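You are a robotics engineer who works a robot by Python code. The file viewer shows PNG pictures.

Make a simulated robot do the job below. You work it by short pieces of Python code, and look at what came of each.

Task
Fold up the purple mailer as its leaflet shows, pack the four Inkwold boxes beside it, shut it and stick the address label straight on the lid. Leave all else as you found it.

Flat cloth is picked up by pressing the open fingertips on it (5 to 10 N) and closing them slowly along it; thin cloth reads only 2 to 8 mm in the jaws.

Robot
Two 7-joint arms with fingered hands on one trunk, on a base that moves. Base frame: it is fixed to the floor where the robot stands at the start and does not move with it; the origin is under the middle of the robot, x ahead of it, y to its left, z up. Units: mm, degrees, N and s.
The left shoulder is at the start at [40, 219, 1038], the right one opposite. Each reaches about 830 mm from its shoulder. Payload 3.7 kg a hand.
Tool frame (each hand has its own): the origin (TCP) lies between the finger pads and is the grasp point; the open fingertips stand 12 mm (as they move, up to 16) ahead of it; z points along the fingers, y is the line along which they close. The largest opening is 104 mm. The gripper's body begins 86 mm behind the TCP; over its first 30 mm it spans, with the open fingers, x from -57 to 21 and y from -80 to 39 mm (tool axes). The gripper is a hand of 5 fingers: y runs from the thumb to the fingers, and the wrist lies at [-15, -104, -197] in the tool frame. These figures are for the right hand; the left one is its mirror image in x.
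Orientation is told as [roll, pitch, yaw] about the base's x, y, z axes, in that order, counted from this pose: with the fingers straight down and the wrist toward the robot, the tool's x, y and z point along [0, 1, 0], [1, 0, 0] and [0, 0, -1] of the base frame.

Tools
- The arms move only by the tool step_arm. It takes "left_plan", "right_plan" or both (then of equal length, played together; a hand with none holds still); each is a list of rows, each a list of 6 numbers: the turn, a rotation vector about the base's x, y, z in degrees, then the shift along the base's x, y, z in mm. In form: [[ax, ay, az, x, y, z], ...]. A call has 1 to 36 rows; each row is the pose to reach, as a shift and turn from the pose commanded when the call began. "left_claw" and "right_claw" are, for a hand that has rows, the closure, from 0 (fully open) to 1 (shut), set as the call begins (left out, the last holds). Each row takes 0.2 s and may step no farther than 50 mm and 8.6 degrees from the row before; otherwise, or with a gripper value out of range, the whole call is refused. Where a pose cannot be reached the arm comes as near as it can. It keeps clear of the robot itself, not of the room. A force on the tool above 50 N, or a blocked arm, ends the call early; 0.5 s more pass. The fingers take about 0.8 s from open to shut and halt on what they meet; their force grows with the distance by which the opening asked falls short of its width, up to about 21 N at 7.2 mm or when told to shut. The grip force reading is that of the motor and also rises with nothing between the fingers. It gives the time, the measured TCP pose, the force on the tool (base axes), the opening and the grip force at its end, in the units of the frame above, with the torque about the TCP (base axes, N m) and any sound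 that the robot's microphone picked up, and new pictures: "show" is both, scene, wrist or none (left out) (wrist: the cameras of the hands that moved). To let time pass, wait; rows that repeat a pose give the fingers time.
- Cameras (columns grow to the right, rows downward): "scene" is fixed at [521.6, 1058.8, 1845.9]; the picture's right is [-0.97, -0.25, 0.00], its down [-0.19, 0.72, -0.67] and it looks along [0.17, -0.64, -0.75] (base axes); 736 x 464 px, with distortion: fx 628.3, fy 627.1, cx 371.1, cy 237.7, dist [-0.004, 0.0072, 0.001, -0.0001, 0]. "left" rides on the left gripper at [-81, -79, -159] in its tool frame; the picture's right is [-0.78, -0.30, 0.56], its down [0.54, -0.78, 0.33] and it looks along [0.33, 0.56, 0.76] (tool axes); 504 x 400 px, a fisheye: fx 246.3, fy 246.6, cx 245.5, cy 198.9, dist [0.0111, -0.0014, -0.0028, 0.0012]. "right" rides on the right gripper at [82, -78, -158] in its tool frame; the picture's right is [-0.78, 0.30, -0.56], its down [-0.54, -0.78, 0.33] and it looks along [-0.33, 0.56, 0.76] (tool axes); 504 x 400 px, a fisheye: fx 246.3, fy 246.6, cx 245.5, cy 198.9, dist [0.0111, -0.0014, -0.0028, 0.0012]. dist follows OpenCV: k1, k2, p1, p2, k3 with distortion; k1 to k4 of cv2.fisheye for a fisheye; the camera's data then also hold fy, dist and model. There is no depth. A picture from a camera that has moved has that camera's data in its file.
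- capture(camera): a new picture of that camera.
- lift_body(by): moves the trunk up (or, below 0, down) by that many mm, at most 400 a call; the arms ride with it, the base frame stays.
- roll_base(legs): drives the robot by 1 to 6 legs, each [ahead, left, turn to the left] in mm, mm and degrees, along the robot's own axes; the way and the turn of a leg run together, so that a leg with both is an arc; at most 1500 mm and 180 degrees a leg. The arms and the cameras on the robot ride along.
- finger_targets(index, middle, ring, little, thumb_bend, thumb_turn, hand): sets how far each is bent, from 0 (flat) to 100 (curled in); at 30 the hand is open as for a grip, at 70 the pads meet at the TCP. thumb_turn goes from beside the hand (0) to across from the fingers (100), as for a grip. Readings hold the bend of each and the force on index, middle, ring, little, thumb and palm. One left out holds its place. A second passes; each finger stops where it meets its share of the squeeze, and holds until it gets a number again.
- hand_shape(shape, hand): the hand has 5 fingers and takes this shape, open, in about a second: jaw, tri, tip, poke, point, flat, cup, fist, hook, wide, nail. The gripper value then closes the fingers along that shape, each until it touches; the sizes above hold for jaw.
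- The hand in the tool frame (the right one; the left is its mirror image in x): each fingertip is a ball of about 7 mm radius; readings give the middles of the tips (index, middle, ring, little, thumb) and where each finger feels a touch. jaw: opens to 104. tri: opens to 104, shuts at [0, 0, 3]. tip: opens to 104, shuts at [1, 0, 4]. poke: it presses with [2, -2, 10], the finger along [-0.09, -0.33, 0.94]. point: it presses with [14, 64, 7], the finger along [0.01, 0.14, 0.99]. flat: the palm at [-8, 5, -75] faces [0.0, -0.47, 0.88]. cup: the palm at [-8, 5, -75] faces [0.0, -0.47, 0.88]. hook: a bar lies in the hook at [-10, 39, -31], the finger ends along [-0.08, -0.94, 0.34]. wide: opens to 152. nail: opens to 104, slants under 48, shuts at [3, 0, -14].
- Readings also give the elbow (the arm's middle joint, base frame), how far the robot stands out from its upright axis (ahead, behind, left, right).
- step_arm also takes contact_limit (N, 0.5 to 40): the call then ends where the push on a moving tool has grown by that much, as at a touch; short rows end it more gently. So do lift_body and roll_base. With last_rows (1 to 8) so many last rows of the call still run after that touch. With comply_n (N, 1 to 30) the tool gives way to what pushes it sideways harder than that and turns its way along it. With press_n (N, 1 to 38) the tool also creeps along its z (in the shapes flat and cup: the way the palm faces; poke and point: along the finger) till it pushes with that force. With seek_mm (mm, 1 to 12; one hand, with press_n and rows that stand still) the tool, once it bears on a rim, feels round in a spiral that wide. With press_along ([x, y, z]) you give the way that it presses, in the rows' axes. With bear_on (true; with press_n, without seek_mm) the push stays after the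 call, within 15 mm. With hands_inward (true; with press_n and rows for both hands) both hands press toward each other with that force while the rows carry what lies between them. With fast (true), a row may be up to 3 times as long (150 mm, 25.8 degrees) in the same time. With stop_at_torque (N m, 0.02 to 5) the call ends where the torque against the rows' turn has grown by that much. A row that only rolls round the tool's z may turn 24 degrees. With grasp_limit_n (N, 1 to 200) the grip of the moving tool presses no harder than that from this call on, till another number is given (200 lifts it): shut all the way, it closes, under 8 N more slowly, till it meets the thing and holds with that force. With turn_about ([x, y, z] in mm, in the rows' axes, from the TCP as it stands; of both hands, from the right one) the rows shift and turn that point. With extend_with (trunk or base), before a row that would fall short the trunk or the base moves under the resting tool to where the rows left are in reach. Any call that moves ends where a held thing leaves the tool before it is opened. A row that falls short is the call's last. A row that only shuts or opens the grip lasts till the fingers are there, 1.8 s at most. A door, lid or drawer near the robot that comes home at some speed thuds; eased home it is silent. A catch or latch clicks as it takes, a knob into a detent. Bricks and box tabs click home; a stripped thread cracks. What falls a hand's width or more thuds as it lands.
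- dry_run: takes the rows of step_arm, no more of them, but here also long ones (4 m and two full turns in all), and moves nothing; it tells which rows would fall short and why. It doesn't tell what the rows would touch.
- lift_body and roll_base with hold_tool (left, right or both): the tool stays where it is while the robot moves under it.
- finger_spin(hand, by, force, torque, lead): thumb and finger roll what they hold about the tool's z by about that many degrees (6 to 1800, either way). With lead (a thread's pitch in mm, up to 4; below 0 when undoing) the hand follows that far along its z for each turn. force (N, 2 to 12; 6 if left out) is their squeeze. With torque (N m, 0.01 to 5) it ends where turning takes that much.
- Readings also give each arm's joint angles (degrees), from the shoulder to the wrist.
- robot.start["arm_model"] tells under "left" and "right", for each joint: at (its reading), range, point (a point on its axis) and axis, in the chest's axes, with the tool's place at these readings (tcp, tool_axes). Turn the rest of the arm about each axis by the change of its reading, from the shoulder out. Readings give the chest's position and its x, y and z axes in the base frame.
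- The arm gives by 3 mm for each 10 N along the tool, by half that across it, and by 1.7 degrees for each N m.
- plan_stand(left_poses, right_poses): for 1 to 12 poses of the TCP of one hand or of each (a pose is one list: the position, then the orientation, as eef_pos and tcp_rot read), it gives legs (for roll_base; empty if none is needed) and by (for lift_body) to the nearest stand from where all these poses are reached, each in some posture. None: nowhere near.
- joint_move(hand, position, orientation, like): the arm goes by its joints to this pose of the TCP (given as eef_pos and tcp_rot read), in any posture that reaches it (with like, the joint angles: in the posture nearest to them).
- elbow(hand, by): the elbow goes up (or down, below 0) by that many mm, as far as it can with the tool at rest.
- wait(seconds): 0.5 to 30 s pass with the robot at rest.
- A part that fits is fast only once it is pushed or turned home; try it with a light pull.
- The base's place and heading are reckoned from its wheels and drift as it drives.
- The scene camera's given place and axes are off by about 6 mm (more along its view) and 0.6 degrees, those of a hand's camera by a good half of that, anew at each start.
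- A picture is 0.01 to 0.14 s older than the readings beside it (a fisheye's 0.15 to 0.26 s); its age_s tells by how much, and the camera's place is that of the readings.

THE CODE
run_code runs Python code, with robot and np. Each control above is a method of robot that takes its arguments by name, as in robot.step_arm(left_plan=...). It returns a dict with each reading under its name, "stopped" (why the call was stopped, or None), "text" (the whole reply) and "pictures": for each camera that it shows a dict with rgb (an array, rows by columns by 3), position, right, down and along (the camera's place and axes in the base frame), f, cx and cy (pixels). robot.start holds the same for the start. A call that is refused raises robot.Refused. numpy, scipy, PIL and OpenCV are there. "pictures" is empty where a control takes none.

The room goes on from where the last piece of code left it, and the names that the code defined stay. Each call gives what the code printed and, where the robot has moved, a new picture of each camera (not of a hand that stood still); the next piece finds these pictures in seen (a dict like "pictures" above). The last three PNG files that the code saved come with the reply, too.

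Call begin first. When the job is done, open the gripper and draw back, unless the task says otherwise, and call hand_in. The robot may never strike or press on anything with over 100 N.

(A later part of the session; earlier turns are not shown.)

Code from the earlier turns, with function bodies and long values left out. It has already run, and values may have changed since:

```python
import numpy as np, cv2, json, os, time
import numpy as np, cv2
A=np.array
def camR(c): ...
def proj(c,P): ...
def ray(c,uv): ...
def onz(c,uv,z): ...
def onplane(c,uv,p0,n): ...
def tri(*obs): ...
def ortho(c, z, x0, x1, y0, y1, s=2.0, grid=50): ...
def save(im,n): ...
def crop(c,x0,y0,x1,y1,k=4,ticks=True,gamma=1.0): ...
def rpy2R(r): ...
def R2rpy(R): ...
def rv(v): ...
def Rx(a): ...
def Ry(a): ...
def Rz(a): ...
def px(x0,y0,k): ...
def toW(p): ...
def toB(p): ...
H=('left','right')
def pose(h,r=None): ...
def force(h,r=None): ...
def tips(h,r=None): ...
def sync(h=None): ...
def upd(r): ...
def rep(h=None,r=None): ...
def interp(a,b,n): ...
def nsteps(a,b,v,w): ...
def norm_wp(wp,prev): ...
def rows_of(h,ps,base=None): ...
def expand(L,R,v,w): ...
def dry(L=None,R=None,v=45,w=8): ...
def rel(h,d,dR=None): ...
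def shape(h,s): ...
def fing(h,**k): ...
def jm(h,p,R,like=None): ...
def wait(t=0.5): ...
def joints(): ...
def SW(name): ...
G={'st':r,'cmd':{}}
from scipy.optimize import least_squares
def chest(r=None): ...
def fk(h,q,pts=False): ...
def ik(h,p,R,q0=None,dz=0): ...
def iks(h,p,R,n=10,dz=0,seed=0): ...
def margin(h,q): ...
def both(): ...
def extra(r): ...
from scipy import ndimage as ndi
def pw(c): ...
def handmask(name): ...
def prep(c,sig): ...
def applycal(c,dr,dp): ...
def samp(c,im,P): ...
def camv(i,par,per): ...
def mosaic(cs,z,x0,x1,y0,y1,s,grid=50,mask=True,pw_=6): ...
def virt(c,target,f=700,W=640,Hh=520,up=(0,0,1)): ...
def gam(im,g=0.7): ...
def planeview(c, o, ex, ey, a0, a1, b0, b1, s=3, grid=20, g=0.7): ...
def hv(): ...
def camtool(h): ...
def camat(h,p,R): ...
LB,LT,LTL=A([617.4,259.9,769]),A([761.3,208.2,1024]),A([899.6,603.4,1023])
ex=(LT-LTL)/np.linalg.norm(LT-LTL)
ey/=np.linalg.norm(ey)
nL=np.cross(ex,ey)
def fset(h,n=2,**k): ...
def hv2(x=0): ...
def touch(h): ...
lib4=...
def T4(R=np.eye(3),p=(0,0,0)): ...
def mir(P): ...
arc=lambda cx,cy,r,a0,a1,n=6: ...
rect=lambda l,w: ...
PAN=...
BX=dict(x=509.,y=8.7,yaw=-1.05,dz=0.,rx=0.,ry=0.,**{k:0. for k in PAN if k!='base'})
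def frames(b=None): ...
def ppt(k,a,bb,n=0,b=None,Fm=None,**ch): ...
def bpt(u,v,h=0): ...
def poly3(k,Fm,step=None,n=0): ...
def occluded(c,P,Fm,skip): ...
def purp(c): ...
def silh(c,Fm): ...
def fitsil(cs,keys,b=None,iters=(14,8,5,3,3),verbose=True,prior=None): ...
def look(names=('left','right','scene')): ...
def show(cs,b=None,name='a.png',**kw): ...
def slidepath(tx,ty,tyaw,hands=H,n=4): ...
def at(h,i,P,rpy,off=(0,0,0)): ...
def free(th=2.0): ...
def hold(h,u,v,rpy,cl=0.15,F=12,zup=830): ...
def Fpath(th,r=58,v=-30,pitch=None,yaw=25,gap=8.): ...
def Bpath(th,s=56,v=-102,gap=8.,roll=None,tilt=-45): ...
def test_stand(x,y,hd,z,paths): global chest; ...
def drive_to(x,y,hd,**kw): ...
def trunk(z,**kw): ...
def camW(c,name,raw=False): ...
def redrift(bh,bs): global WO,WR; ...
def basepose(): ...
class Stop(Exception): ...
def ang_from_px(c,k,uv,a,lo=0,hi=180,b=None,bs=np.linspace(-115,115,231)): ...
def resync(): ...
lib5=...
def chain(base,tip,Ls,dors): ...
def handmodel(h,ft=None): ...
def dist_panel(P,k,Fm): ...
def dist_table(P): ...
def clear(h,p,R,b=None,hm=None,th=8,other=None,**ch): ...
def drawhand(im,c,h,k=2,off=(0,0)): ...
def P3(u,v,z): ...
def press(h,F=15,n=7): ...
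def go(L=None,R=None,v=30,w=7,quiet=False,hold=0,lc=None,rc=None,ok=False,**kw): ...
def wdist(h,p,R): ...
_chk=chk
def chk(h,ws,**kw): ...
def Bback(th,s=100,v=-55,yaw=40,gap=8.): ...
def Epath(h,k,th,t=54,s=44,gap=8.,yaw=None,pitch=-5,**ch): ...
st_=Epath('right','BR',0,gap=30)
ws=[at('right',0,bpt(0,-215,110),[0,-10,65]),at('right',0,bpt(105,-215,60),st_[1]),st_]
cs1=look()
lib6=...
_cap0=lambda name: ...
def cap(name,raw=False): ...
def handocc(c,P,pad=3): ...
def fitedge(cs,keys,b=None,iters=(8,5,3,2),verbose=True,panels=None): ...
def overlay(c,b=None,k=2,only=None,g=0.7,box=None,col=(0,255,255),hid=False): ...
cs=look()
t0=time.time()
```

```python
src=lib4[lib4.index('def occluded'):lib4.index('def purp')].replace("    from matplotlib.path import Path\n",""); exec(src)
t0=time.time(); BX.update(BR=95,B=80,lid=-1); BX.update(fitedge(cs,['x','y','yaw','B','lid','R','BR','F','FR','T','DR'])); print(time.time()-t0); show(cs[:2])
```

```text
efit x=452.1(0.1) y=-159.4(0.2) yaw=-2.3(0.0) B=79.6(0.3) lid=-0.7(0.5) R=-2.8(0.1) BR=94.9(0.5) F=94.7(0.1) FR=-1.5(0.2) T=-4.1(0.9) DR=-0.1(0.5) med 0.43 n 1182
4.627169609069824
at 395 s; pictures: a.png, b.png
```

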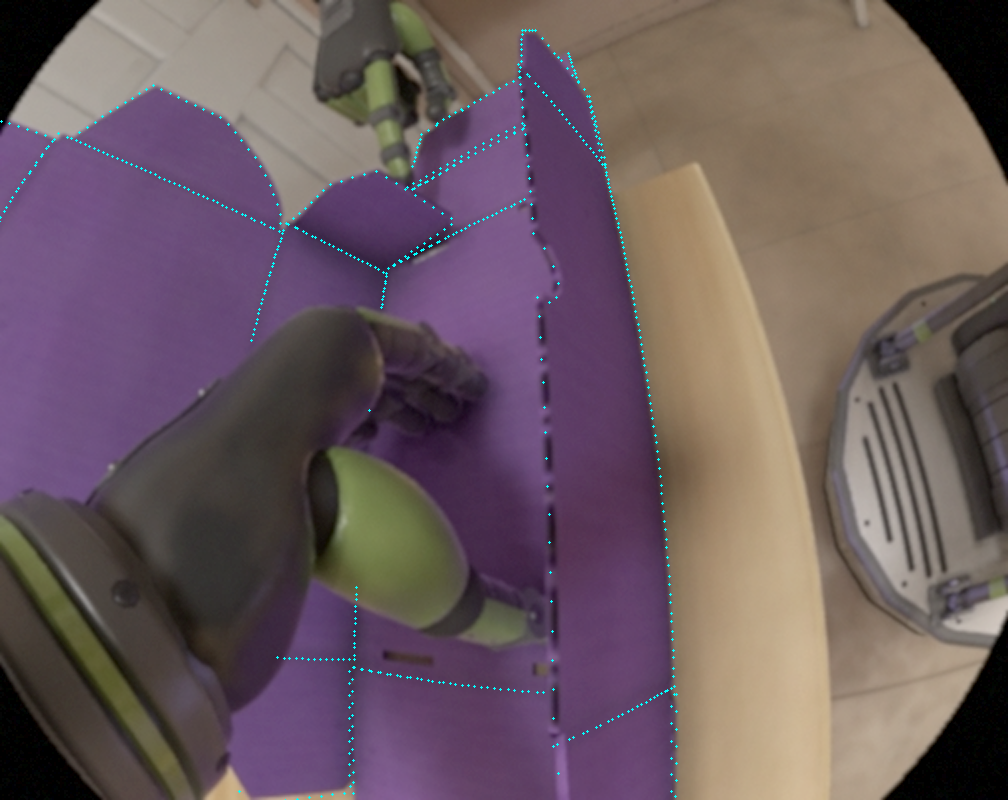

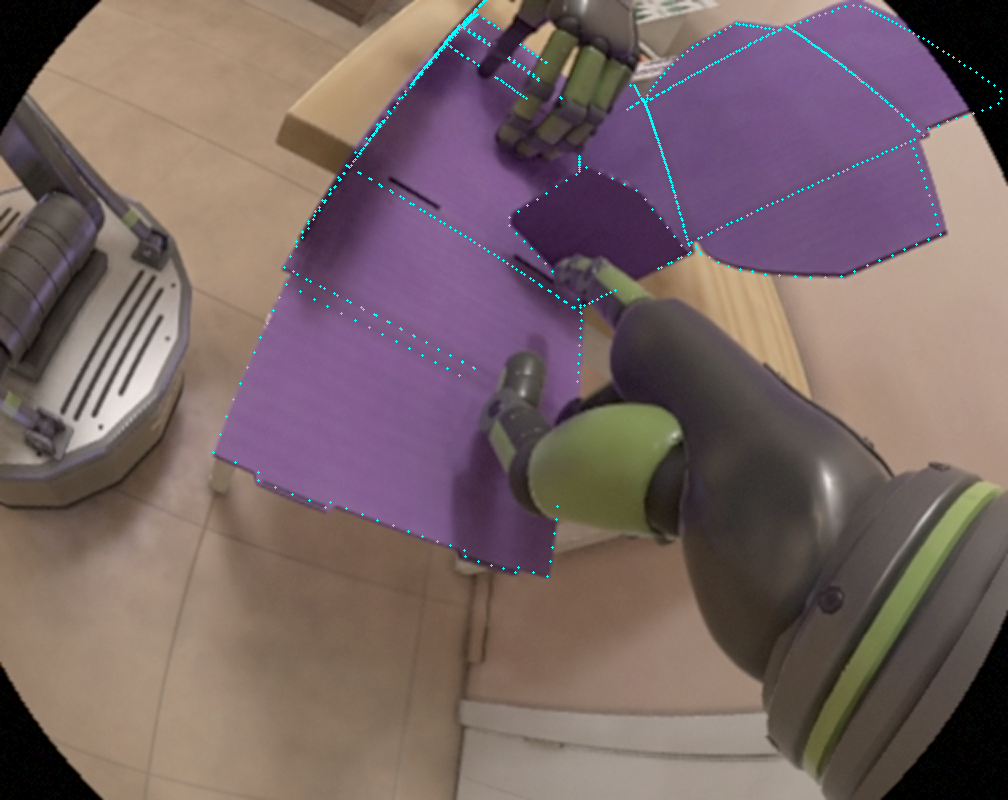

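```python
BX.update(lid=0,T=0,DR=0,FR=0)
kw=dict(s=28,F=93,B=80)
st_=Epath('right','FR',0,gap=20,**kw)
ws=[at('right',0,bpt(10,-210,45),[0,-5,80]),at('right',0,bpt(-100,-210,35),st_[1]),st_]
chk('right',ws,other=True)
go(R=ws,v=25)
for t in (20,45,70,90,110,128):
    go(R=[Epath('right','FR',t-12,**kw),Epath('right','FR',t,**kw)],v=5,hold=1); touch('right')
    if np.linalg.norm(force('right'))>7: raise Stop('force')
go(R=[Epath('right','FR',t,**kw) for t in (115,100,85,70,62)],v=6,hold=2); touch('right')
cs=look(); BX.update(FR=93,F=88); BX.update(fitedge(cs,['x','y','yaw','B','R','BR','F','FR'],iters=(12,8,5,3,2))); show(cs[:2])
```

```text
right clear: {}
   wrist dist 274 452 
R p [ 311.3 -408.5  756.6] rpy [ 0.  -5.1 57.9] F [-0.3  0.8  0.4] err [-0.6 -0.3 -1.7] w 50.5 ff [0.0, 0.0, 0.1, 0.1, 0.0, 0.0]
R p [ 346.5 -409.2  757.2] rpy [-0.1 -5.4 60. ] F [-2.  -1.2 -0.5] err [0.3 1.2 0.5] w 51.4 ff [0.9, 0.0, 0.0, 0.0, 0.0, 0.0]
  right index tool [8.3, 105.4, -24.9] W [ 390.5 -316.1  791.9]
R p [ 371.6 -404.9  752.8] rpy [-0.1 -5.2 63.1] F [-0.6  0.1  0.4] err [-0.4 -0.2 -0.6] w 49.7 ff [1.2, 0.0, 0.0, 0.1, 0.1, 0.0]
  right index tool [1.1, 100.4, -21.6] W [ 414.9 -316.9  783.4]
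R p [ 395.9 -385.1  756.4] rpy [-0.  -5.  71.2] F [-0.5 -0.9 -0.7] err [-1.1  1.3  0.6] w 55.5 ff [0.8, 0.0, 0.0, 0.1, 0.0, 0.0]
  right index tool [16.0, 107.8, -30.7] W [ 414.5 -280.8  796.4]
R p [ 418.2 -376.3  747.6] rpy [-0.2 -5.2 77.8] F [-0.1 -1.4  0.1] err [ 0.9  1.  -0.3] w 53.0 ff [1.0, 0.1, 0.1, 0.0, 0.0, 0.0]
  right index tool [23.2, 105.3, -27.0] W [ 417.  -271.3  784. ]
R p [ 435.6 -357.9  751.1] rpy [-0.1 -5.2 82.9] F [ 0.3 -1.5 -0.7] err [ 1.8 -0.4 -0. ] w 50.5 ff [0.6, 0.0, 0.0, 0.0, 0.1, 0.0]
  right index tool [9.4, 103.4, -20.8] W [ 438.7 -256.5  781.2]
R p [ 425.1 -336.7  757.4] rpy [ 0.2 -5.2 87.7] F [ 0.9 -0.6  0.3] err [0.8 0.2 0.1] w 50.7 ff [0.6, 0.0, 0.0, 0.1, 0.0, 0.0]
  right index tool [9.9, 102.3, -22.1] W [ 419.2 -236.5  788.7]
R p [ 389.5 -391.7  757. ] rpy [ 0.3 -5.  68.6] F [ 0.  -0.1  0. ] err [1.1 0.5 0.4] w 50.6 ff [0.0, 0.0, 0.0, 0.0, 0.1, 0.0]
right no touch
efit x=452.5(0.1) y=-160.7(0.1) yaw=-2.4(0.0) B=78.6(0.1) R=-3.4(0.2) BR=93.1(0.6) F=84.6(0.1) FR=94.0(0.5) med 0.44 n 1152
at 414 s; pictures: scene, right, a.png, b.png
```

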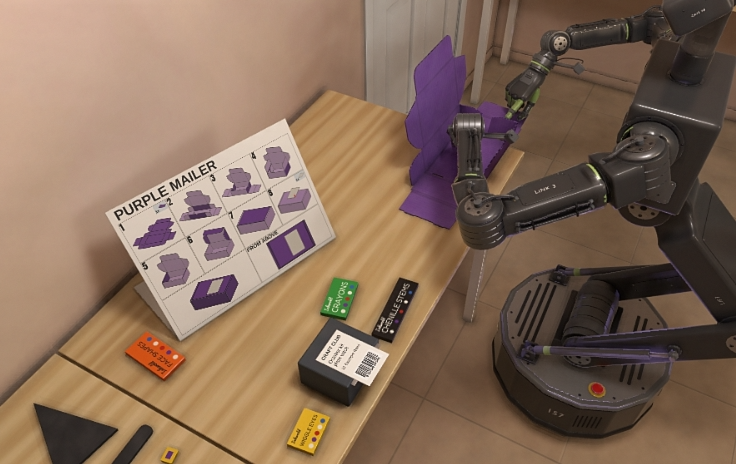

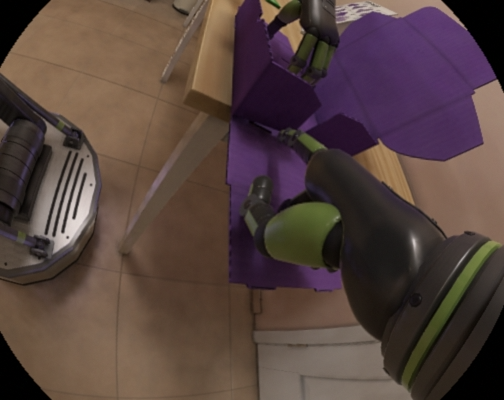

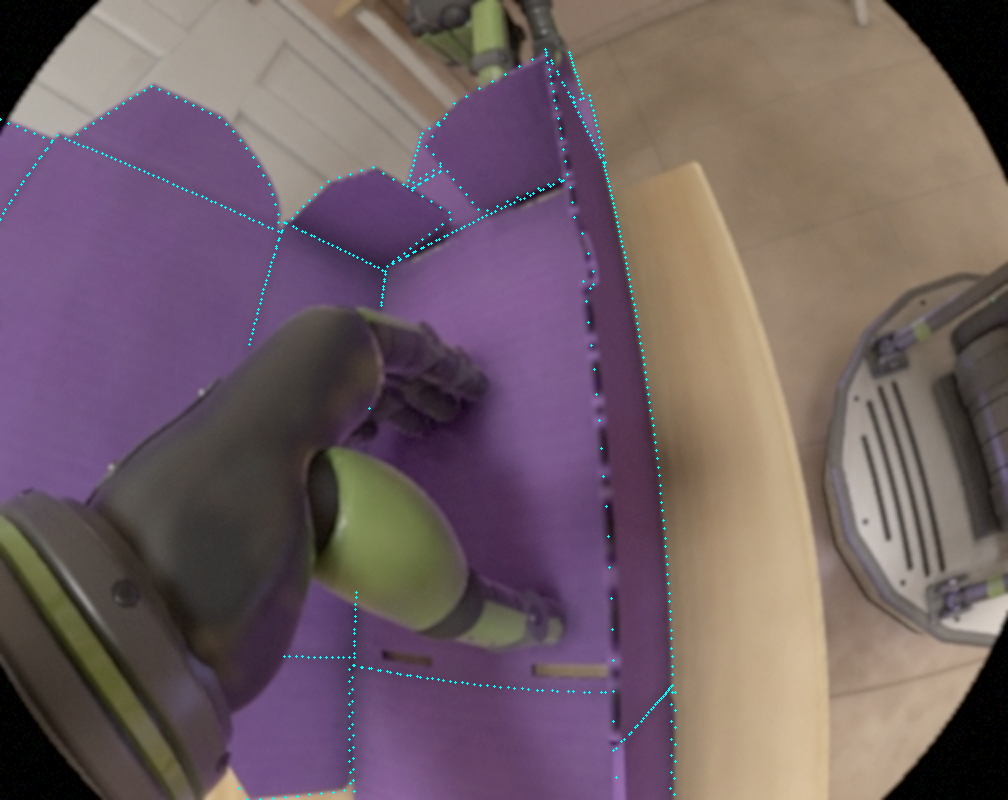

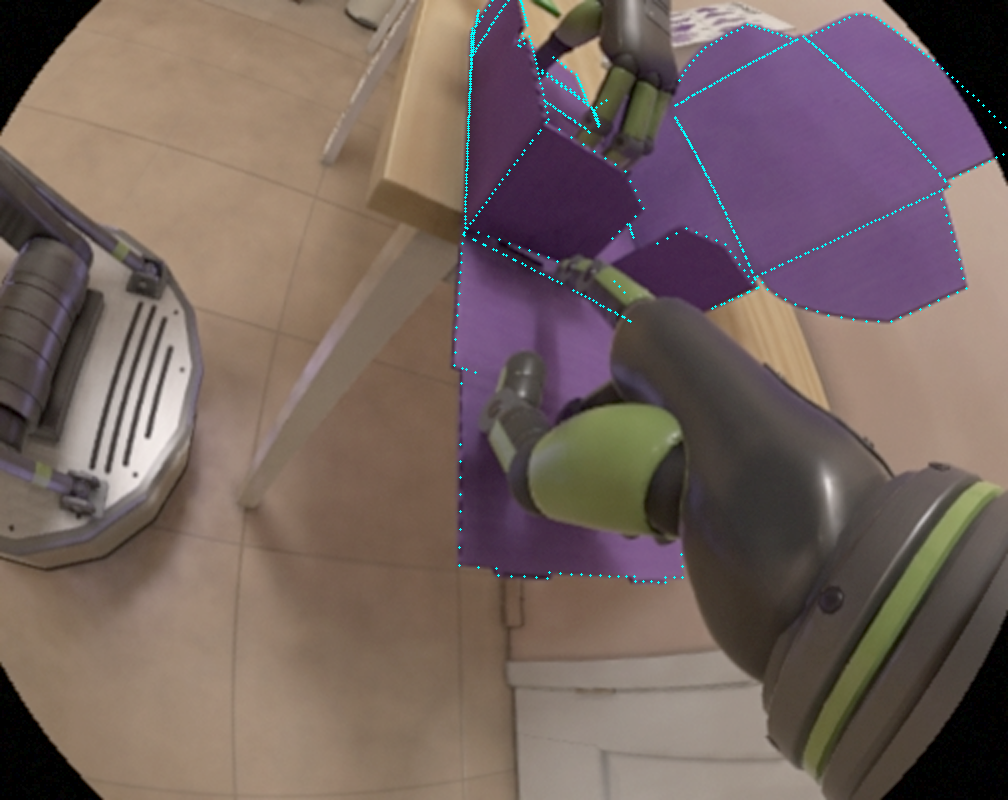

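```python
def unhold(h,up=110):
    go(**{h[0].upper():[rel(h,[0,0,10])]},v=5,quiet=True); free()
    go(**{h[0].upper():[rel(h,[0,0,up])]},v=25,quiet=True); free()
go(R=[rel('right',[0,-40,30]),(P3(0,-230,900),[0,0,72])],v=25)
unhold('left'); go(L=[(P3(-10,250,900),[0,-5,-75])],v=30)
shape('right','jaw'); shape('left','point'); r=fset('left',index=0); print(r['left_fingertips'])
ws=[(P3(-12,-15,890),[0,0,72]),(P3(-12,-15,779),None)]
chk('right',ws,other=True)
for k in ('BL','FL'):
    for th in (0,45,90,110,130):
        w_=Epath('left',k,th,s=28,B=82,F=87); print(k,th,clear('left',*w_,other=(P3(-12,-15,774),rpy2R([0,0,72])),**{k:th,'B':82,'F':87}),round(wdist('left',*w_)))
```

```text
R p [ 442.3 -390.9  900.9] rpy [ 0.2 -0.3 72.3] F [ 0.2 -0.1  0.3] err [-0.4 -0.3  0.9] w 50.9 ff [0.1, 0.1, 0.0, 0.0, 0.0, 0.0]
L p [452.5  89.3 901.2] rpy [  0.3  -5.1 -75. ] F [-0.1  0.3 -0.1] err [-0.6 -0.2  1.2] w 89.6 ff [0.0, 0.1, 0.0, 0.0, 0.0, 0.0]
[[-12.0, 96.6, -24.5], [9.6, -6.8, -56.9], [25.6, -10.1, -61.9], [37.1, -9.5, -65.9], [-18.6, 30.8, -25.2]]
right clear: {'base~middle3': 5.0, 'base~index3': 6.0}
   wrist dist 373 391 
BL 0 BL~index3:-1 BL~index2:-1 BL~index1:7 591
BL 45 BL~index3:-0 BL~index2:3 517
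BL 90 BL~index3:0 BL~index2:5 421
BL 110 BL~index3:-0 BL~index2:6 397
BL 130 BL~index3:0 BL~index2:7 380
FL 0 FL~index3:-0 FL~index2:0 313
FL 45 FL~index3:0 FL~index2:4 358
FL 90 FL~index3:-0 FL~index2:5 415
FL 110 FL~index3:-0 FL~index2:6 428
FL 130 FL~index3:0 FL~index2:5 436
at 426 s; pictures: scene, right, left
```

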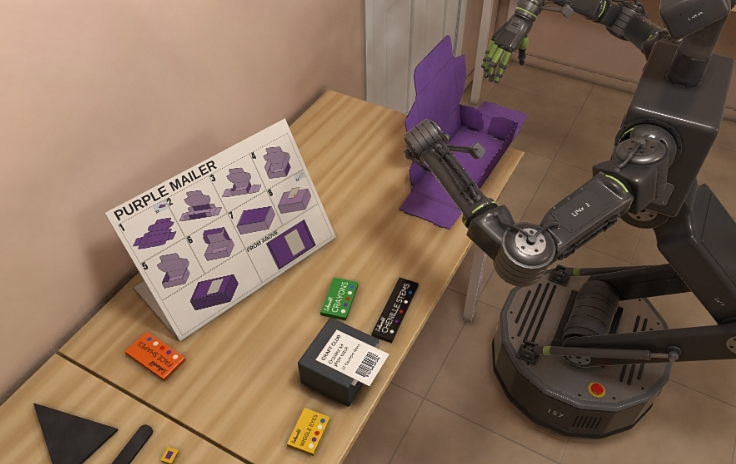

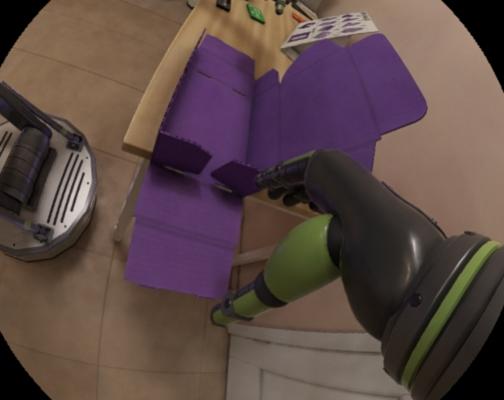

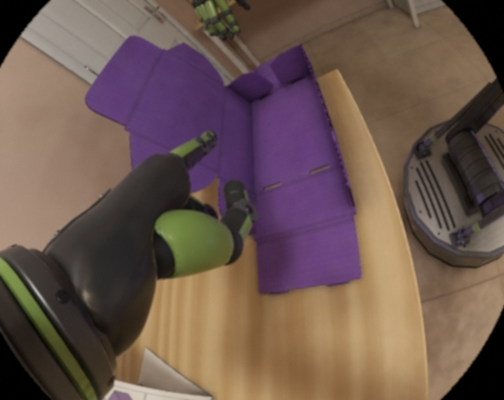

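```python
def dist_box(P,c,half,yaw=0):
    q=(P-c)@Rz(yaw); return np.linalg.norm(np.maximum(np.abs(q)-half,0),axis=1)
OBST={'disp':(A([447,565,800.]),A([68,58,42.]),-1),'chen':(A([405,378,768.]),A([25,85,9.]),-5),'cray':(A([527,408,768.]),A([30,52,9.]),-13)}
def dist_leaf(P):
    q=np.c_[(P-LB)@ex,(P-LB)@ey,(P-LB)@nL]
    return np.linalg.norm(np.c_[np.maximum(q[:,0],0)+np.maximum(-420-q[:,0],0),np.maximum(-q[:,1],0)+np.maximum(q[:,1]-297,0),np.maximum(q[:,2],0)+np.maximum(-q[:,2]-10,0)],axis=1)
src=lib5[lib5.index('def clear('):lib5.index('def drawhand')].replace("ds['table']=dist_table(P)","ds['table']=dist_table(P); ds['LEAF']=dist_leaf(P); ds.update({k.upper():dist_box(P,*o) for k,o in OBST.items()})").replace("(th if k!='other' else 25)","(25 if k in('other','LEAF','DISP') else th)"); exec(src)
def Epath(h,k,th,t=54,s=44,gap=8.,yaw=None,pitch=-5,**ch):
    sg={'BR':1,'FL':1,'BL':-1,'FR':-1}[k]
    ch=dict({'B':90,'F':92},**ch); ch[k]=th
    P=ppt(k,t,sg*s,-gap,**ch)
    if yaw is None:
        yaw=np.interp(th,[0,45,90,135],[90,86,70,58]) if k[0]=='B' else np.interp(th,[0,45,90,135],[60,65,80,92])
    return at(h,0,P,[0,pitch,BX['yaw']+(yaw if h=='right' else -yaw)])
go(R=ws,v=25,rc=0.15); press('right',15)
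kw=dict(s=26,F=87,B=84)
st_=Epath('left','BL',0,gap=24,**kw)
wl=[at('left',0,bpt(40,215,70),[0,-5,-85]),at('left',0,bpt(100,210,35),st_[1]),st_]
chk('left',wl,other=True)
```

```text
R p [ 439.3 -176.2  777.9] rpy [ 0.   0.1 72.2] F [ 0.5 -0.2  0.1] err [-0.7 -1.  -1.1] w 89.4 ff [0.0, 0.1, 0.0, 0.0, 0.1, 0.0]
R p [ 440.7 -174.3  773. ] rpy [-0.7 -1.3 72.2] F [-2.1 -2.5 16.1] err [0. 0. 0.] w 87.7 ff [0.0, 12.1, 0.0, 0.0, 3.2, 0.0]
  right middle tool [-7.7, 50.7, 11.6] W [ 463.8 -128.1  762.6]
  right thumb tool [2.4, -57.1, 9.8] W [ 421.2 -227.7  761.9]
left clear: {}
   wrist dist 429 593 !!!!
at 432 s; pictures: scene, right
```

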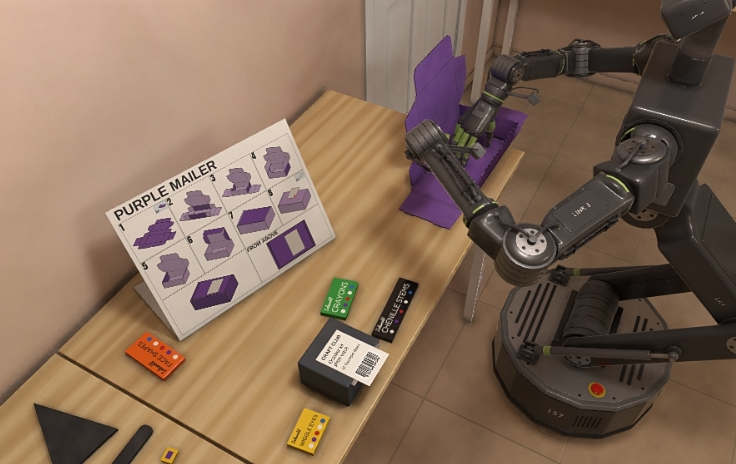

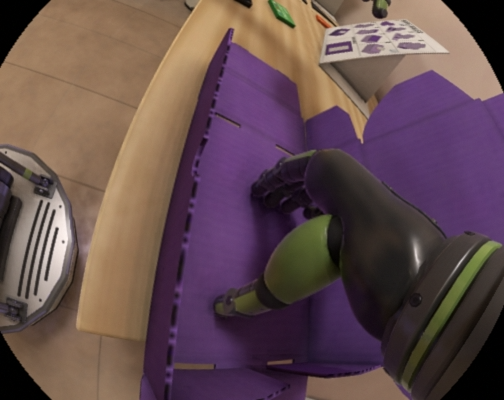

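```python
cs=look(); BX.update(fitedge(cs,['x','y','yaw','B','F']))
st_=Epath('left','BL',0,gap=20,**kw)
wl=[at('left',0,bpt(40,215,70),[0,-5,-85]),at('left',0,bpt(98,205,35),st_[1]),st_]
go(L=wl,v=25)
def sweep(h,k,kw,top=128):
    K=h[0].upper()
    for t in (20,45,70,90,110,top):
        go(**{K:[Epath(h,k,t-12,**kw),Epath(h,k,t,**kw)]},v=5,hold=1)
        if np.linalg.norm(force(h))>7: raise Stop('force')
    go(**{K:[Epath(h,k,t,**kw) for t in (115,100,85,70,62)]},v=6,hold=2)
sweep('left','BL',kw)
cs=look(); BX.update(BL=93); BX.update(fitedge(cs,['x','y','yaw','B','BL','F'],iters=(12,8,5,3,2))); show(cs[:1])
```

```text
efit x=453.1(0.1) y=-160.6(0.1) yaw=-2.4(0.0) B=78.5(0.1) F=84.2(0.1) med 0.43 n 1181
L p [573.6  94.4 752.6] rpy [  0.2  -5.  -92.5] F [ 0.4 -0.   0.7] err [-0.  -0.1 -0.2] w 51.1 ff [0.0, 0.0, 0.0, 0.1, 0.1, 0.1]
L p [540.1  95.6 755.7] rpy [  0.2  -5.  -90.4] F [ 0.8  1.  -0.3] err [ 0.1 -0.2 -0.4] w 52.5 ff [1.1, 0.0, 0.0, 0.1, 0.0, 0.1]
L p [515.9  89.  758. ] rpy [  0.1  -4.9 -88.3] F [2.4 0.7 0.8] err [ 1.1 -0.3  0.8] w 56.6 ff [1.3, 0.1, 0.0, 0.0, 0.1, 0.0]
L p [482.6  77.9 752.3] rpy [  0.1  -5.2 -79.5] F [0.7 1.1 0.3] err [-0.5  2.3  0.3] w 50.4 ff [0.9, 0.0, 0.0, 0.1, 0.1, 0.1]
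L p [464.2  50.8 763.4] rpy [  0.1  -5.4 -72.5] F [0.5 1.1 0.1] err [1.1 1.2 1.7] w 46.7 ff [0.7, 0.1, 0.0, 0.1, 0.1, 0.1]
L p [454.7  24.5 768.8] rpy [  0.2  -5.3 -67.3] F [-0.2  0.9 -0.4] err [0.2 0.6 2.2] w 53.8 ff [0.8, 0.0, 0.0, 0.1, 0.0, 0.1]
L p [451.   12.7 757.4] rpy [  0.2  -5.3 -62.3] F [-0.9  0.7  0.3] err [ 0.2 -0.4  0.9] w 49.1 ff [0.8, 0.0, 0.0, 0.1, 0.1, 0.0]
L p [499.5  76.2 763.9] rpy [  0.   -5.5 -82.1] F [-0.  -0.7 -1. ] err [0.3 0.4 2.8] w 51.1 ff [0.0, 0.0, 0.1, 0.0, 0.0, 0.0]
efit x=452.7(0.1) y=-160.8(0.1) yaw=-2.4(0.0) B=80.2(0.1) BL=86.6(0.4) F=84.4(0.1) med 0.38 n 1156
at 452 s; pictures: scene, left, a.png
```

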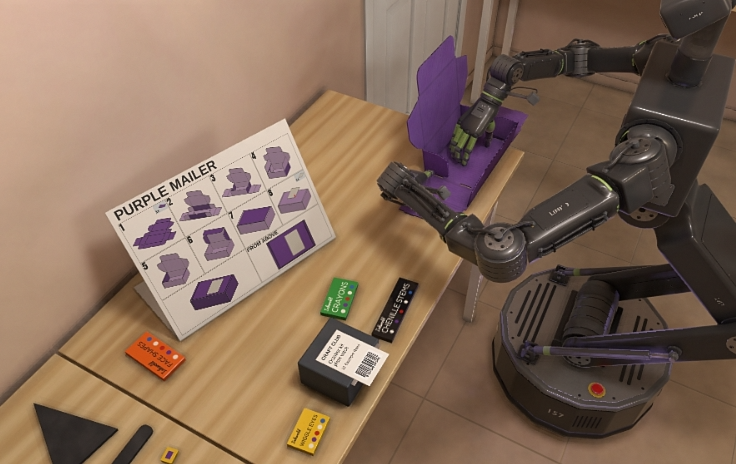

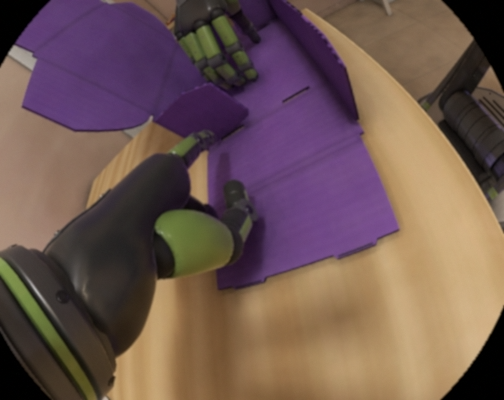

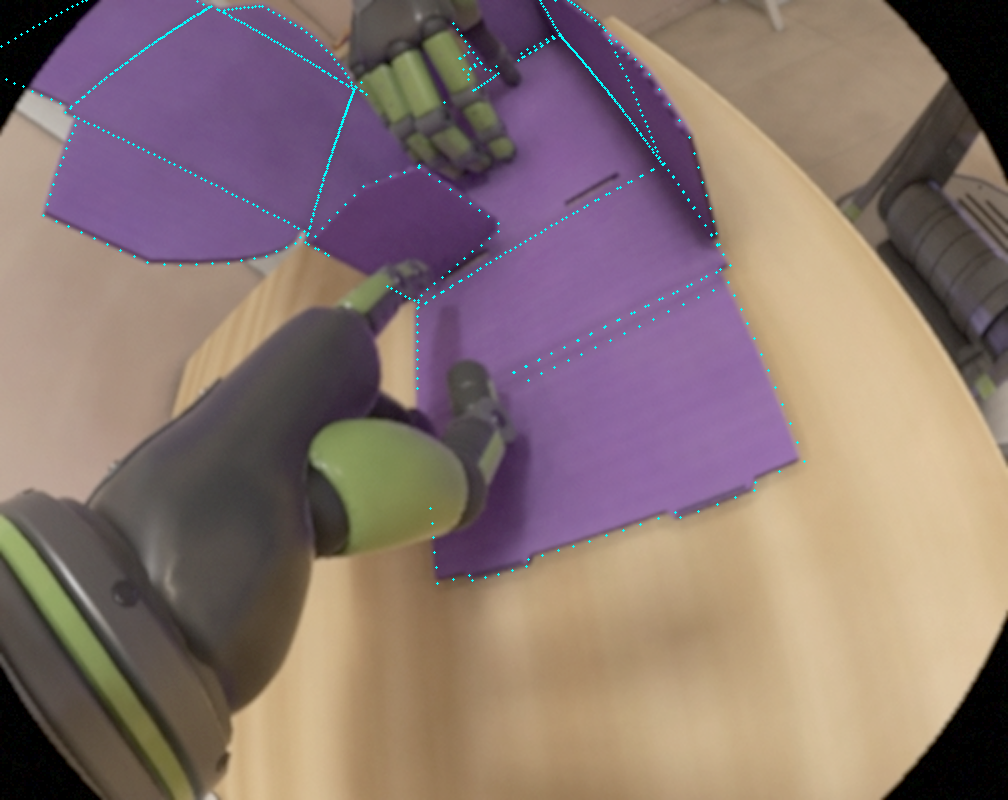

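```python
NOM={}
def nom(h): NOM[h]=A(G['st'][h+'_fingertips'],float); print(h,'tips',NOM[h].tolist())
def at(h,i,P,rpy,off=(0,0,0)):
    R=rpy2R(rpy) if np.shape(rpy)==(3,) else rpy
    return (A(P,float)-R@(NOM[h][i]+off),R)
nom('left')
kw=dict(s=26,F=85,B=81)
go(L=[Epath('left','BL',t,**kw) for t in (80,95,110,125,135)],v=6,hold=2)
go(L=[Epath('left','BL',t,**kw) for t in (115,100,85,70,62)],v=7,hold=1)
cs=look(); BX.update(BL=92); BX.update(fitedge(cs,['x','y','yaw','B','BL','F']))
kw=dict(s=26,F=88,B=81)
st_=Epath('left','FL',0,gap=20,**kw)
wl=[at('left',0,bpt(10,210,45),[0,-5,-80]),at('left',0,bpt(-100,210,35),st_[1]),st_]
chk('left',wl,other=True)
go(L=wl,v=25)
sweep('left','FL',kw,top=131)
cs=look(); BX.update(FL=93); BX.update(fitedge(cs,['x','y','yaw','B','BL','F','FL'],iters=(12,8,5,3,2))); show(cs[:1])
```

```text
left tips [[-11.0, 96.0, -24.9], [9.6, -6.8, -56.9], [25.6, -10.1, -61.9], [37.1, -9.5, -65.9], [-17.2, 29.6, -25.5]]
L p [455.4   4.8 761.2] rpy [  0.   -5.4 -60.4] F [-0.7  0.2 -0.8] err [0.6 0.9 0.1] w 55.1 ff [1.1, 0.1, 0.0, 0.0, 0.0, 0.0]
L p [491.7  76.1 761.2] rpy [  0.3  -5.  -82.4] F [ 0.2 -0.1  0.3] err [-0.7 -0.   0.1] w 51.2 ff [0.0, 0.1, 0.0, 0.0, 0.1, 0.1]
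efit x=452.6(0.1) y=-159.5(0.1) yaw=-2.3(0.0) B=77.8(0.1) BL=97.5(0.4) F=84.4(0.1) med 0.44 n 1161
left clear: {}
   wrist dist 305 473 
L p [329.7 100.1 756.4] rpy [  0.3  -5.1 -62.3] F [-0.3 -1.5  0.9] err [-0.5  0.4  2.6] w 51.2 ff [0.0, 0.0, 0.1, 0.1, 0.0, 0.0]
L p [366.2  97.7 755.4] rpy [  0.2  -5.1 -64.7] F [-0.3  0.2 -0.3] err [ 1.6 -1.4  0.5] w 53.8 ff [1.2, 0.0, 0.1, 0.1, 0.1, 0.1]
L p [390.8  89.9 757.5] rpy [  0.2  -5.3 -67.1] F [-0.2  1.   0.4] err [ 0.7 -0.1  1.9] w 53.3 ff [0.8, 0.1, 0.1, 0.1, 0.0, 0.0]
L p [418.3  74.9 757.3] rpy [  0.3  -5.  -75.6] F [-0.2  1.4 -0.5] err [0.1 0.6 1.1] w 51.2 ff [1.0, 0.0, 0.0, 0.1, 0.0, 0.1]
L p [434.7  57.8 757.6] rpy [ -0.1  -5.2 -82.1] F [-0.4  0.9  0.1] err [0.3 0.9 1.2] w 51.8 ff [0.8, 0.1, 0.0, 0.0, 0.1, 0.1]
L p [442.8  36.6 755.7] rpy [  0.1  -5.4 -87.7] F [0.7 1.3 0.6] err [ 1.  -1.  -0.7] w 44.2 ff [0.8, 0.0, 0.0, 0.1, 0.0, 0.1]
L p [443.1  18.7 755.4] rpy [  0.4  -5.1 -93.1] F [ 2.   1.1 -0.6] err [ 0.4  0.3 -0.7] w 52.8 ff [1.2, 0.0, 0.0, 0.0, 0.0, 0.0]
L p [408.8  79.6 757.2] rpy [  0.3  -5.1 -73. ] F [0.1 0.  1.4] err [-1.3 -0.6  1.2] w 51.2 ff [0.1, 0.0, 0.0, 0.0, 0.1, 0.0]
efit x=452.8(0.1) y=-160.1(0.1) yaw=-2.4(0.0) B=77.7(0.1) BL=96.6(0.4) F=84.0(0.1) FL=95.1(0.5) med 0.38 n 1202
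at 480 s; pictures: scene, left, a.png
```

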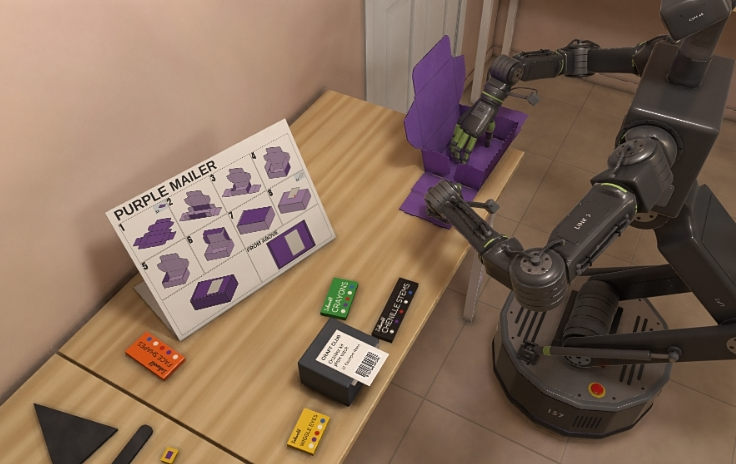

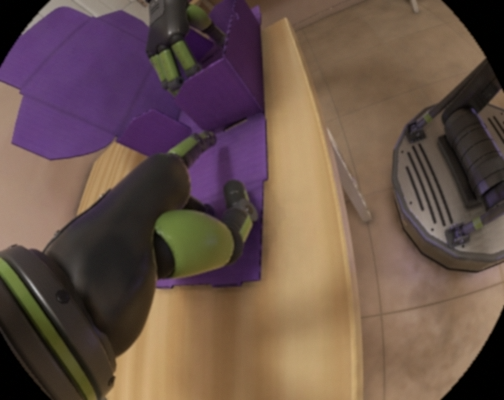

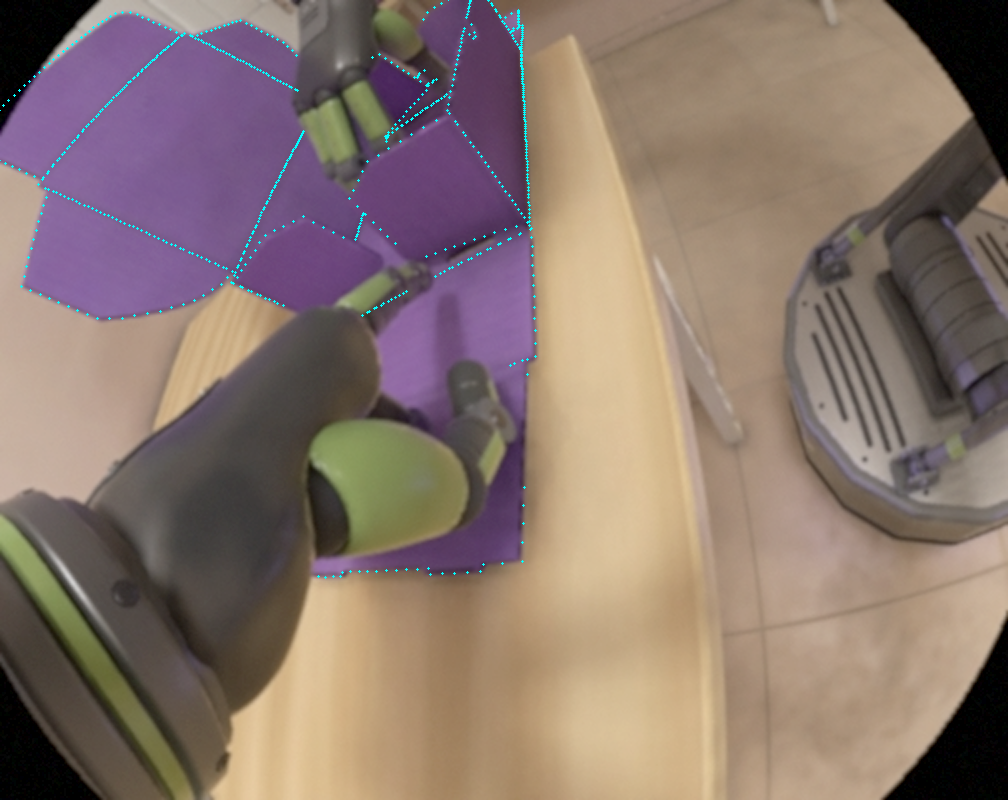

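```python
def Fn(th,gap=8.): return at('left',0,ppt('F',55,-75,-gap,F=th),[0,-12,-35])
wl=[at('left',0,bpt(-60,175,60),[0,-8,-60]),at('left',0,bpt(-115,150,58),[0,-12,-40]),Fn(84,gap=22)]
chk('left',wl,other=True); go(L=wl,v=25)
for t in (88,92,96):
    go(L=[Fn(t)],v=3,hold=1)
go(L=[Fn(84,gap=20)],v=4,hold=2)
cs=look(); BX.update(F=89); BX.update(fitedge(cs,['x','y','yaw','B','F']))
def Bn(th,gap=8.,v=92): return at('left',0,ppt('B',52,v,-gap,B=th),[0,-22,-97])
wl=[at('left',0,bpt(-110,160,58),[0,-12,-45]),at('left',0,bpt(0,200,58),[0,-15,-80]),Bn(78,20,190),Bn(78,20)]
chk('left',wl,other=True)
for t in (85,95): print(clear('left',*Bn(t),B=t))
```

```text
left clear: {}
   wrist dist 171 363 !!!!
  >> left hand out of reach, approached as far as the arm can: row 7 (row 7: joint 4 at its end (1 is at the shoulder); short by 25.0 mm and 5.0 degrees)
L p [304.2  71.3 778.5] rpy [  0.2 -11.1 -45.3] F [-0.3  0.9 -0.3] err [0. 0. 0.] w 51.0 ff [0.1, 0.0, 0.0, 0.0, 0.0, 0.0]
Traceback (most recent call last):
  File "code66", line 4, in <module>
    chk('left',wl,other=True); go(L=wl,v=25)
                               ~~^^^^^^^^^^^
  File "code54", line 24, in go
    if bad and not ok and 'held thing left' not in bad: raise Stop(bad)
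                                                        ^^^^^^^^^^^^^^^
Stop: short
at 482 s; pictures: scene, left
```

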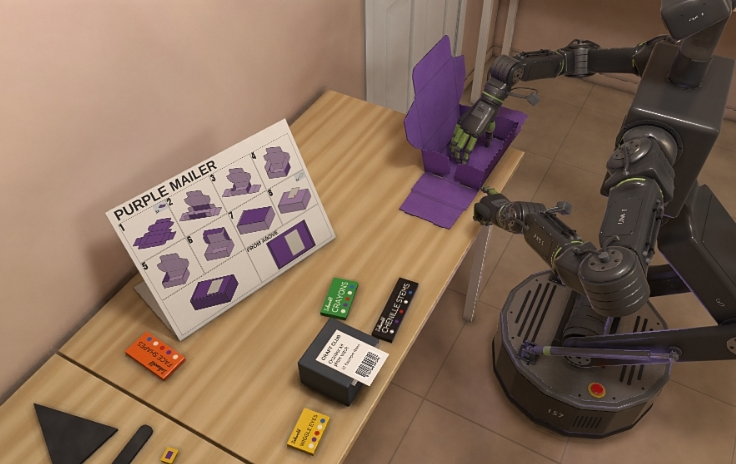

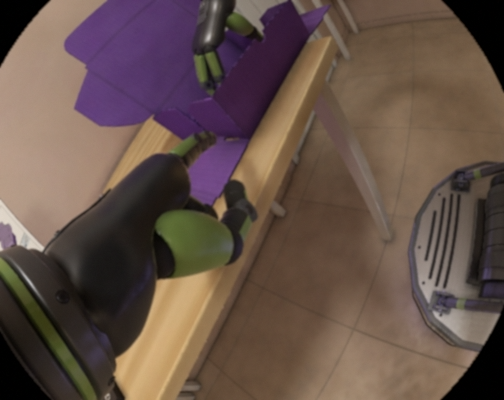

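```python
def chk(h,ws,**kw):
    _chk(h,ws,**kw); d=[wdist(h,p,R) for p,R in expand(ws if h=='left' else None,ws if h=='right' else None,20,7)[h]]
    print('   wrist dist',round(min(d)),round(max(d)))
    if min(d)<236 or max(d)>598: raise Stop('reach')
def Fn(th,gap=8.): return at('left',0,ppt('F',52,-92,-gap,F=th),[0,-18,-64])
wl=[at('left',0,bpt(-104,150,56),[0,-18,-64]),Fn(84,gap=22)]
chk('left',wl,other=True); go(L=wl,v=20)
for t in (88,92,96):
    go(L=[Fn(t)],v=3,hold=1)
go(L=[Fn(84,gap=20)],v=4,hold=2)
cs=look(); BX.update(F=89); BX.update(fitedge(cs,['x','y','yaw','B','F']))
def Bn(th,gap=8.,v=95): return at('left',0,ppt('B',50,v,-gap,B=th),[0,-22,-92])
wl=[at('left',0,bpt(-104,160,58),[0,-18,-64]),at('left',0,bpt(0,200,58),[0,-15,-80]),Bn(78,18,190),Bn(78,18)]
for t in (85,95): print(clear('left',*Bn(t),B=t))
chk('left',wl,other=True)
```

```text
left clear: {}
   wrist dist 255 308
L p [328.2  16.4 757.7] rpy [ -0.1 -18.1 -63.7] F [-0.1  0.3 -0.6] err [ 0.3  0.3 -0.1] w 51.0 ff [0.0, 0.0, 0.0, 0.1, 0.0, 0.0]
L p [345.3  16.8 759. ] rpy [  0.  -18.1 -63.8] F [1.  0.1 0.5] err [-0.1  1.4 -1. ] w 52.2 ff [0.1, 0.0, 0.1, 0.1, 0.0, 0.0]
L p [349.3  16.7 758.7] rpy [ -0.  -17.9 -63.9] F [-1.6  0.4 -1.5] err [ 0.3  1.5 -1.9] w 50.4 ff [1.3, 0.0, 0.0, 0.0, 0.0, 0.0]
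L p [351.1  14.7 760.3] rpy [  0.5 -18.3 -64.7] F [-4.8 -0.1  1.5] err [-1.5 -0.3 -0.6] w 50.7 ff [5.4, 0.0, 0.0, 0.1, 0.0, 0.1]
L p [330.6  17.5 756.7] rpy [  0.1 -18.  -63.8] F [ 0.5  0.4 -0.2] err [ 0.7  1.6 -1.3] w 50.8 ff [0.0, 0.0, 0.1, 0.0, 0.0, 0.0]
efit x=452.8(0.1) y=-161.2(0.1) yaw=-2.6(0.0) B=77.3(0.1) F=92.6(0.1) med 0.4 n 1180
B~index2:-1 B~index3:-1 BL~index2:-1 BL~index3:2 lid~index3:3 lid~index2:3 DL~index2:1 DL~index1:1 DL~index3:4
B~index3:0 B~index2:2 BL~index2:3 BL~index3:4 lid~index3:5 lid~index2:5 DL~index2:5 DL~index1:5 DL~index3:6
left clear: {'DL~index2': 6.0, 'DL~index1': 6.0}
   wrist dist 295 614
Traceback (most recent call last):
  File "code67", line 16, in <module>
    chk('left',wl,other=True)
    ~~~^^^^^^^^^^^^^^^^^^^^^^
  File "code67", line 5, in chk
    if min(d)<236 or max(d)>598: raise Stop('reach')
                                 ^^^^^^^^^^^^^^^^^^^
Stop: reach
at 489 s; pictures: scene, left
```

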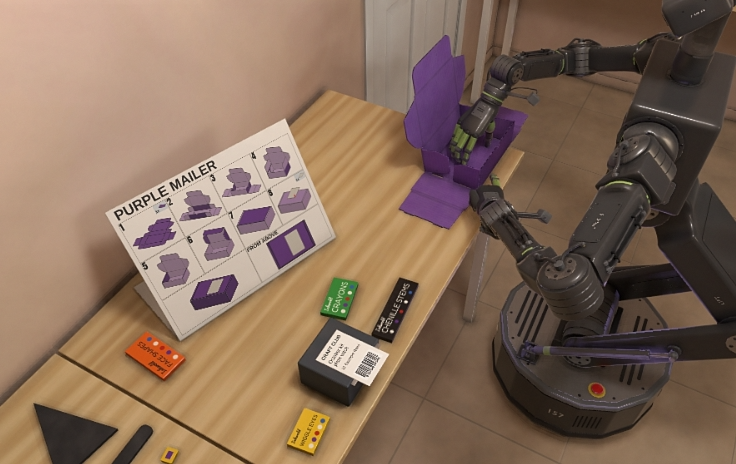

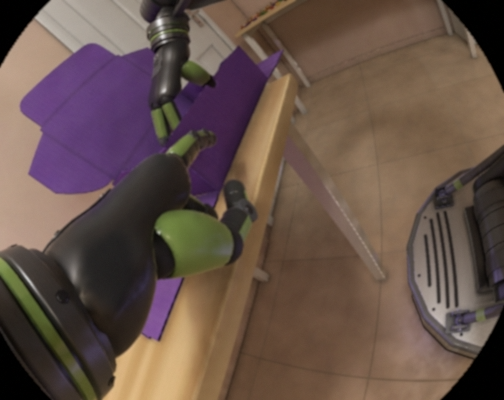

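```python
def Bn(th,gap=8.,t=54): return at('left',0,ppt('DL',t,-85,-gap,B=th,lid=0,DL=0),[0,-20,-76])
wl=[at('left',0,bpt(-104,160,58),[0,-18,-64]),at('left',0,bpt(0,215,110),[0,-18,-72]),Bn(77,20,95),Bn(77,20)]
for t in (77,85,92): print(clear('left',*Bn(t),B=t))
chk('left',wl,other=True)
go(L=wl,v=25)
go(L=[Bn(t) for t in (78,82,86,89)],v=4,hold=2); touch('left')
cs=look(); BX.update(B=89); BX.update(fitedge(cs,['x','y','yaw','B','lid','DL']))
go(L=[Bn(80,12)],v=4,hold=2)
cs=look(); BX.update(fitedge(cs,['x','y','yaw','B','lid','DL']))
```

```text
DL~index3:-5 DL~index2:-5
DL~index3:-3 DL~index2:-3
DL~index3:-1 DL~index2:-1
left clear: {}
   wrist dist 295 556
L p [581.3  73.  852.4] rpy [ -0.3 -19.9 -75.8] F [0.1 0.  0.4] err [ 1.   0.3 -2. ] w 50.9 ff [0.1, 0.0, 0.0, 0.1, 0.0, 0.0]
L p [537.6  76.4 861.2] rpy [ -0.4 -20.3 -75.8] F [0.3 0.4 0.1] err [ 1.4  1.7 -1.6] w 50.6 ff [0.3, 0.0, 0.0, 0.1, 0.1, 0.0]
left no touch
efit x=453.5(0.1) y=-161.8(0.1) yaw=-2.7(0.0) B=90.2(0.2) lid=-1.3(0.3) DL=-0.2(0.4) med 0.37 n 1214
L p [566.8  75.5 859. ] rpy [ -0.4 -20.3 -75.8] F [ 0.1  0.2 -0.6] err [1.1 2.9 0.5] w 50.6 ff [0.1, 0.0, 0.0, 0.1, 0.0, 0.0]
efit x=453.4(0.1) y=-162.1(0.1) yaw=-2.7(0.0) B=90.6(0.2) lid=-1.8(0.3) DL=0.0(0.3) med 0.41 n 1212
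at 498 s; pictures: scene, left
```

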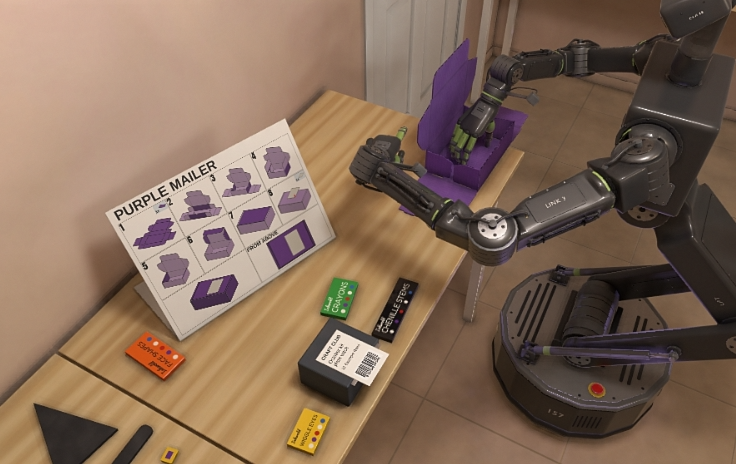

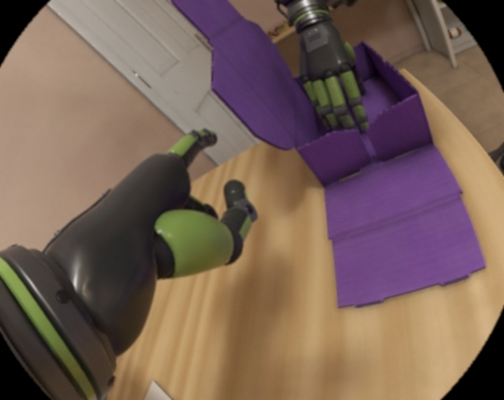

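```python
BX.update(DL=0)
wl=[Bn(80,14,100),at('left',0,bpt(20,300,80),[0,-10,-90]),at('left',0,bpt(0,295,24),[0,-12,-92])]
chk('left',wl); go(L=wl,v=25)
unhold('right'); go(R=[(P3(-10,-250,900),[0,0,80])],v=30)
shape('right','point'); r=fset('right',index=0); nom('right')
wr=[at('right',0,bpt(0,-140,60),[0,5,88]),at('right',0,bpt(0,-134,14),[0,5,88])]
chk('right',wr); go(R=wr,v=25)
cs=look(); BX.update(fitedge(cs,['x','y','yaw','B','F','R']))
go(R=[rel('right',[0,0,-12])],v=1,contact_limit=0.8); touch('right')
```

```text
left clear: {'table~thumb3': 4.0, 'table~thumb2': 6.0}
   wrist dist 532 563
L p [481.4 221.4 740.5] rpy [ -0.1 -12.  -92. ] F [ 0.2  1.4 -0.4] err [ 0.1  0.5 -0.9] w 50.6 ff [0.0, 0.1, 0.1, 0.1, 0.7, 0.1]
  >> stopped in row 2 (right hand): the held thing left the tool; the commanded pose is now the measured one
R p [ 440.2 -173.4  774.2] rpy [ 0.2 -0.2 72.1] F [0.6 0.5 0.3] err [0. 0. 0.] w 89.1 ff [0.0, 0.7, 0.0, 0.0, 0.0, 0.0]
R p [ 430.8 -414.3  899.4] rpy [-0.2 -0.2 79.9] F [0.1 0.2 0.3] err [-0.9 -2.9 -0.6] w 89.1 ff [0.0, 0.0, 0.0, 0.1, 0.0, 0.0]
right tips [[11.9, 96.0, -24.7], [-9.9, -6.9, -56.3], [-24.4, -9.2, -63.7], [-38.0, -10.6, -66.2], [17.4, 30.4, -26.3]]
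right clear: {}
   wrist dist 407 437
R p [ 454.5 -394.1  759.3] rpy [-0.2  4.9 88. ] F [ 0.5  0.1 -0.5] err [-1.1 -0.1 -0.2] w 50.5 ff [0.0, 0.0, 0.0, 0.1, 0.0, 0.0]
efit x=453.0(0.1) y=-160.4(0.2) yaw=-3.0(0.0) B=90.4(0.1) F=93.4(0.2) R=-2.6(0.4) med 0.42 n 1354
  >> stopped in row 11 (right hand): the force on the tool changed by as much as was asked; the commanded pose now lies on the row's line, as far along as the tool got
R p [ 455.3 -394.5  751.7] rpy [-0.2  4.9 88.1] F [0.5 0.2 0.4] err [0. 0. 0.] w 49.9 ff [0.6, 0.1, 0.0, 0.0, 0.0, 0.1]
  right index tool [11.9, 96.4, -18.4] W [ 446.5 -296.5  761.8]
at 514 s; pictures: scene, right, left
```

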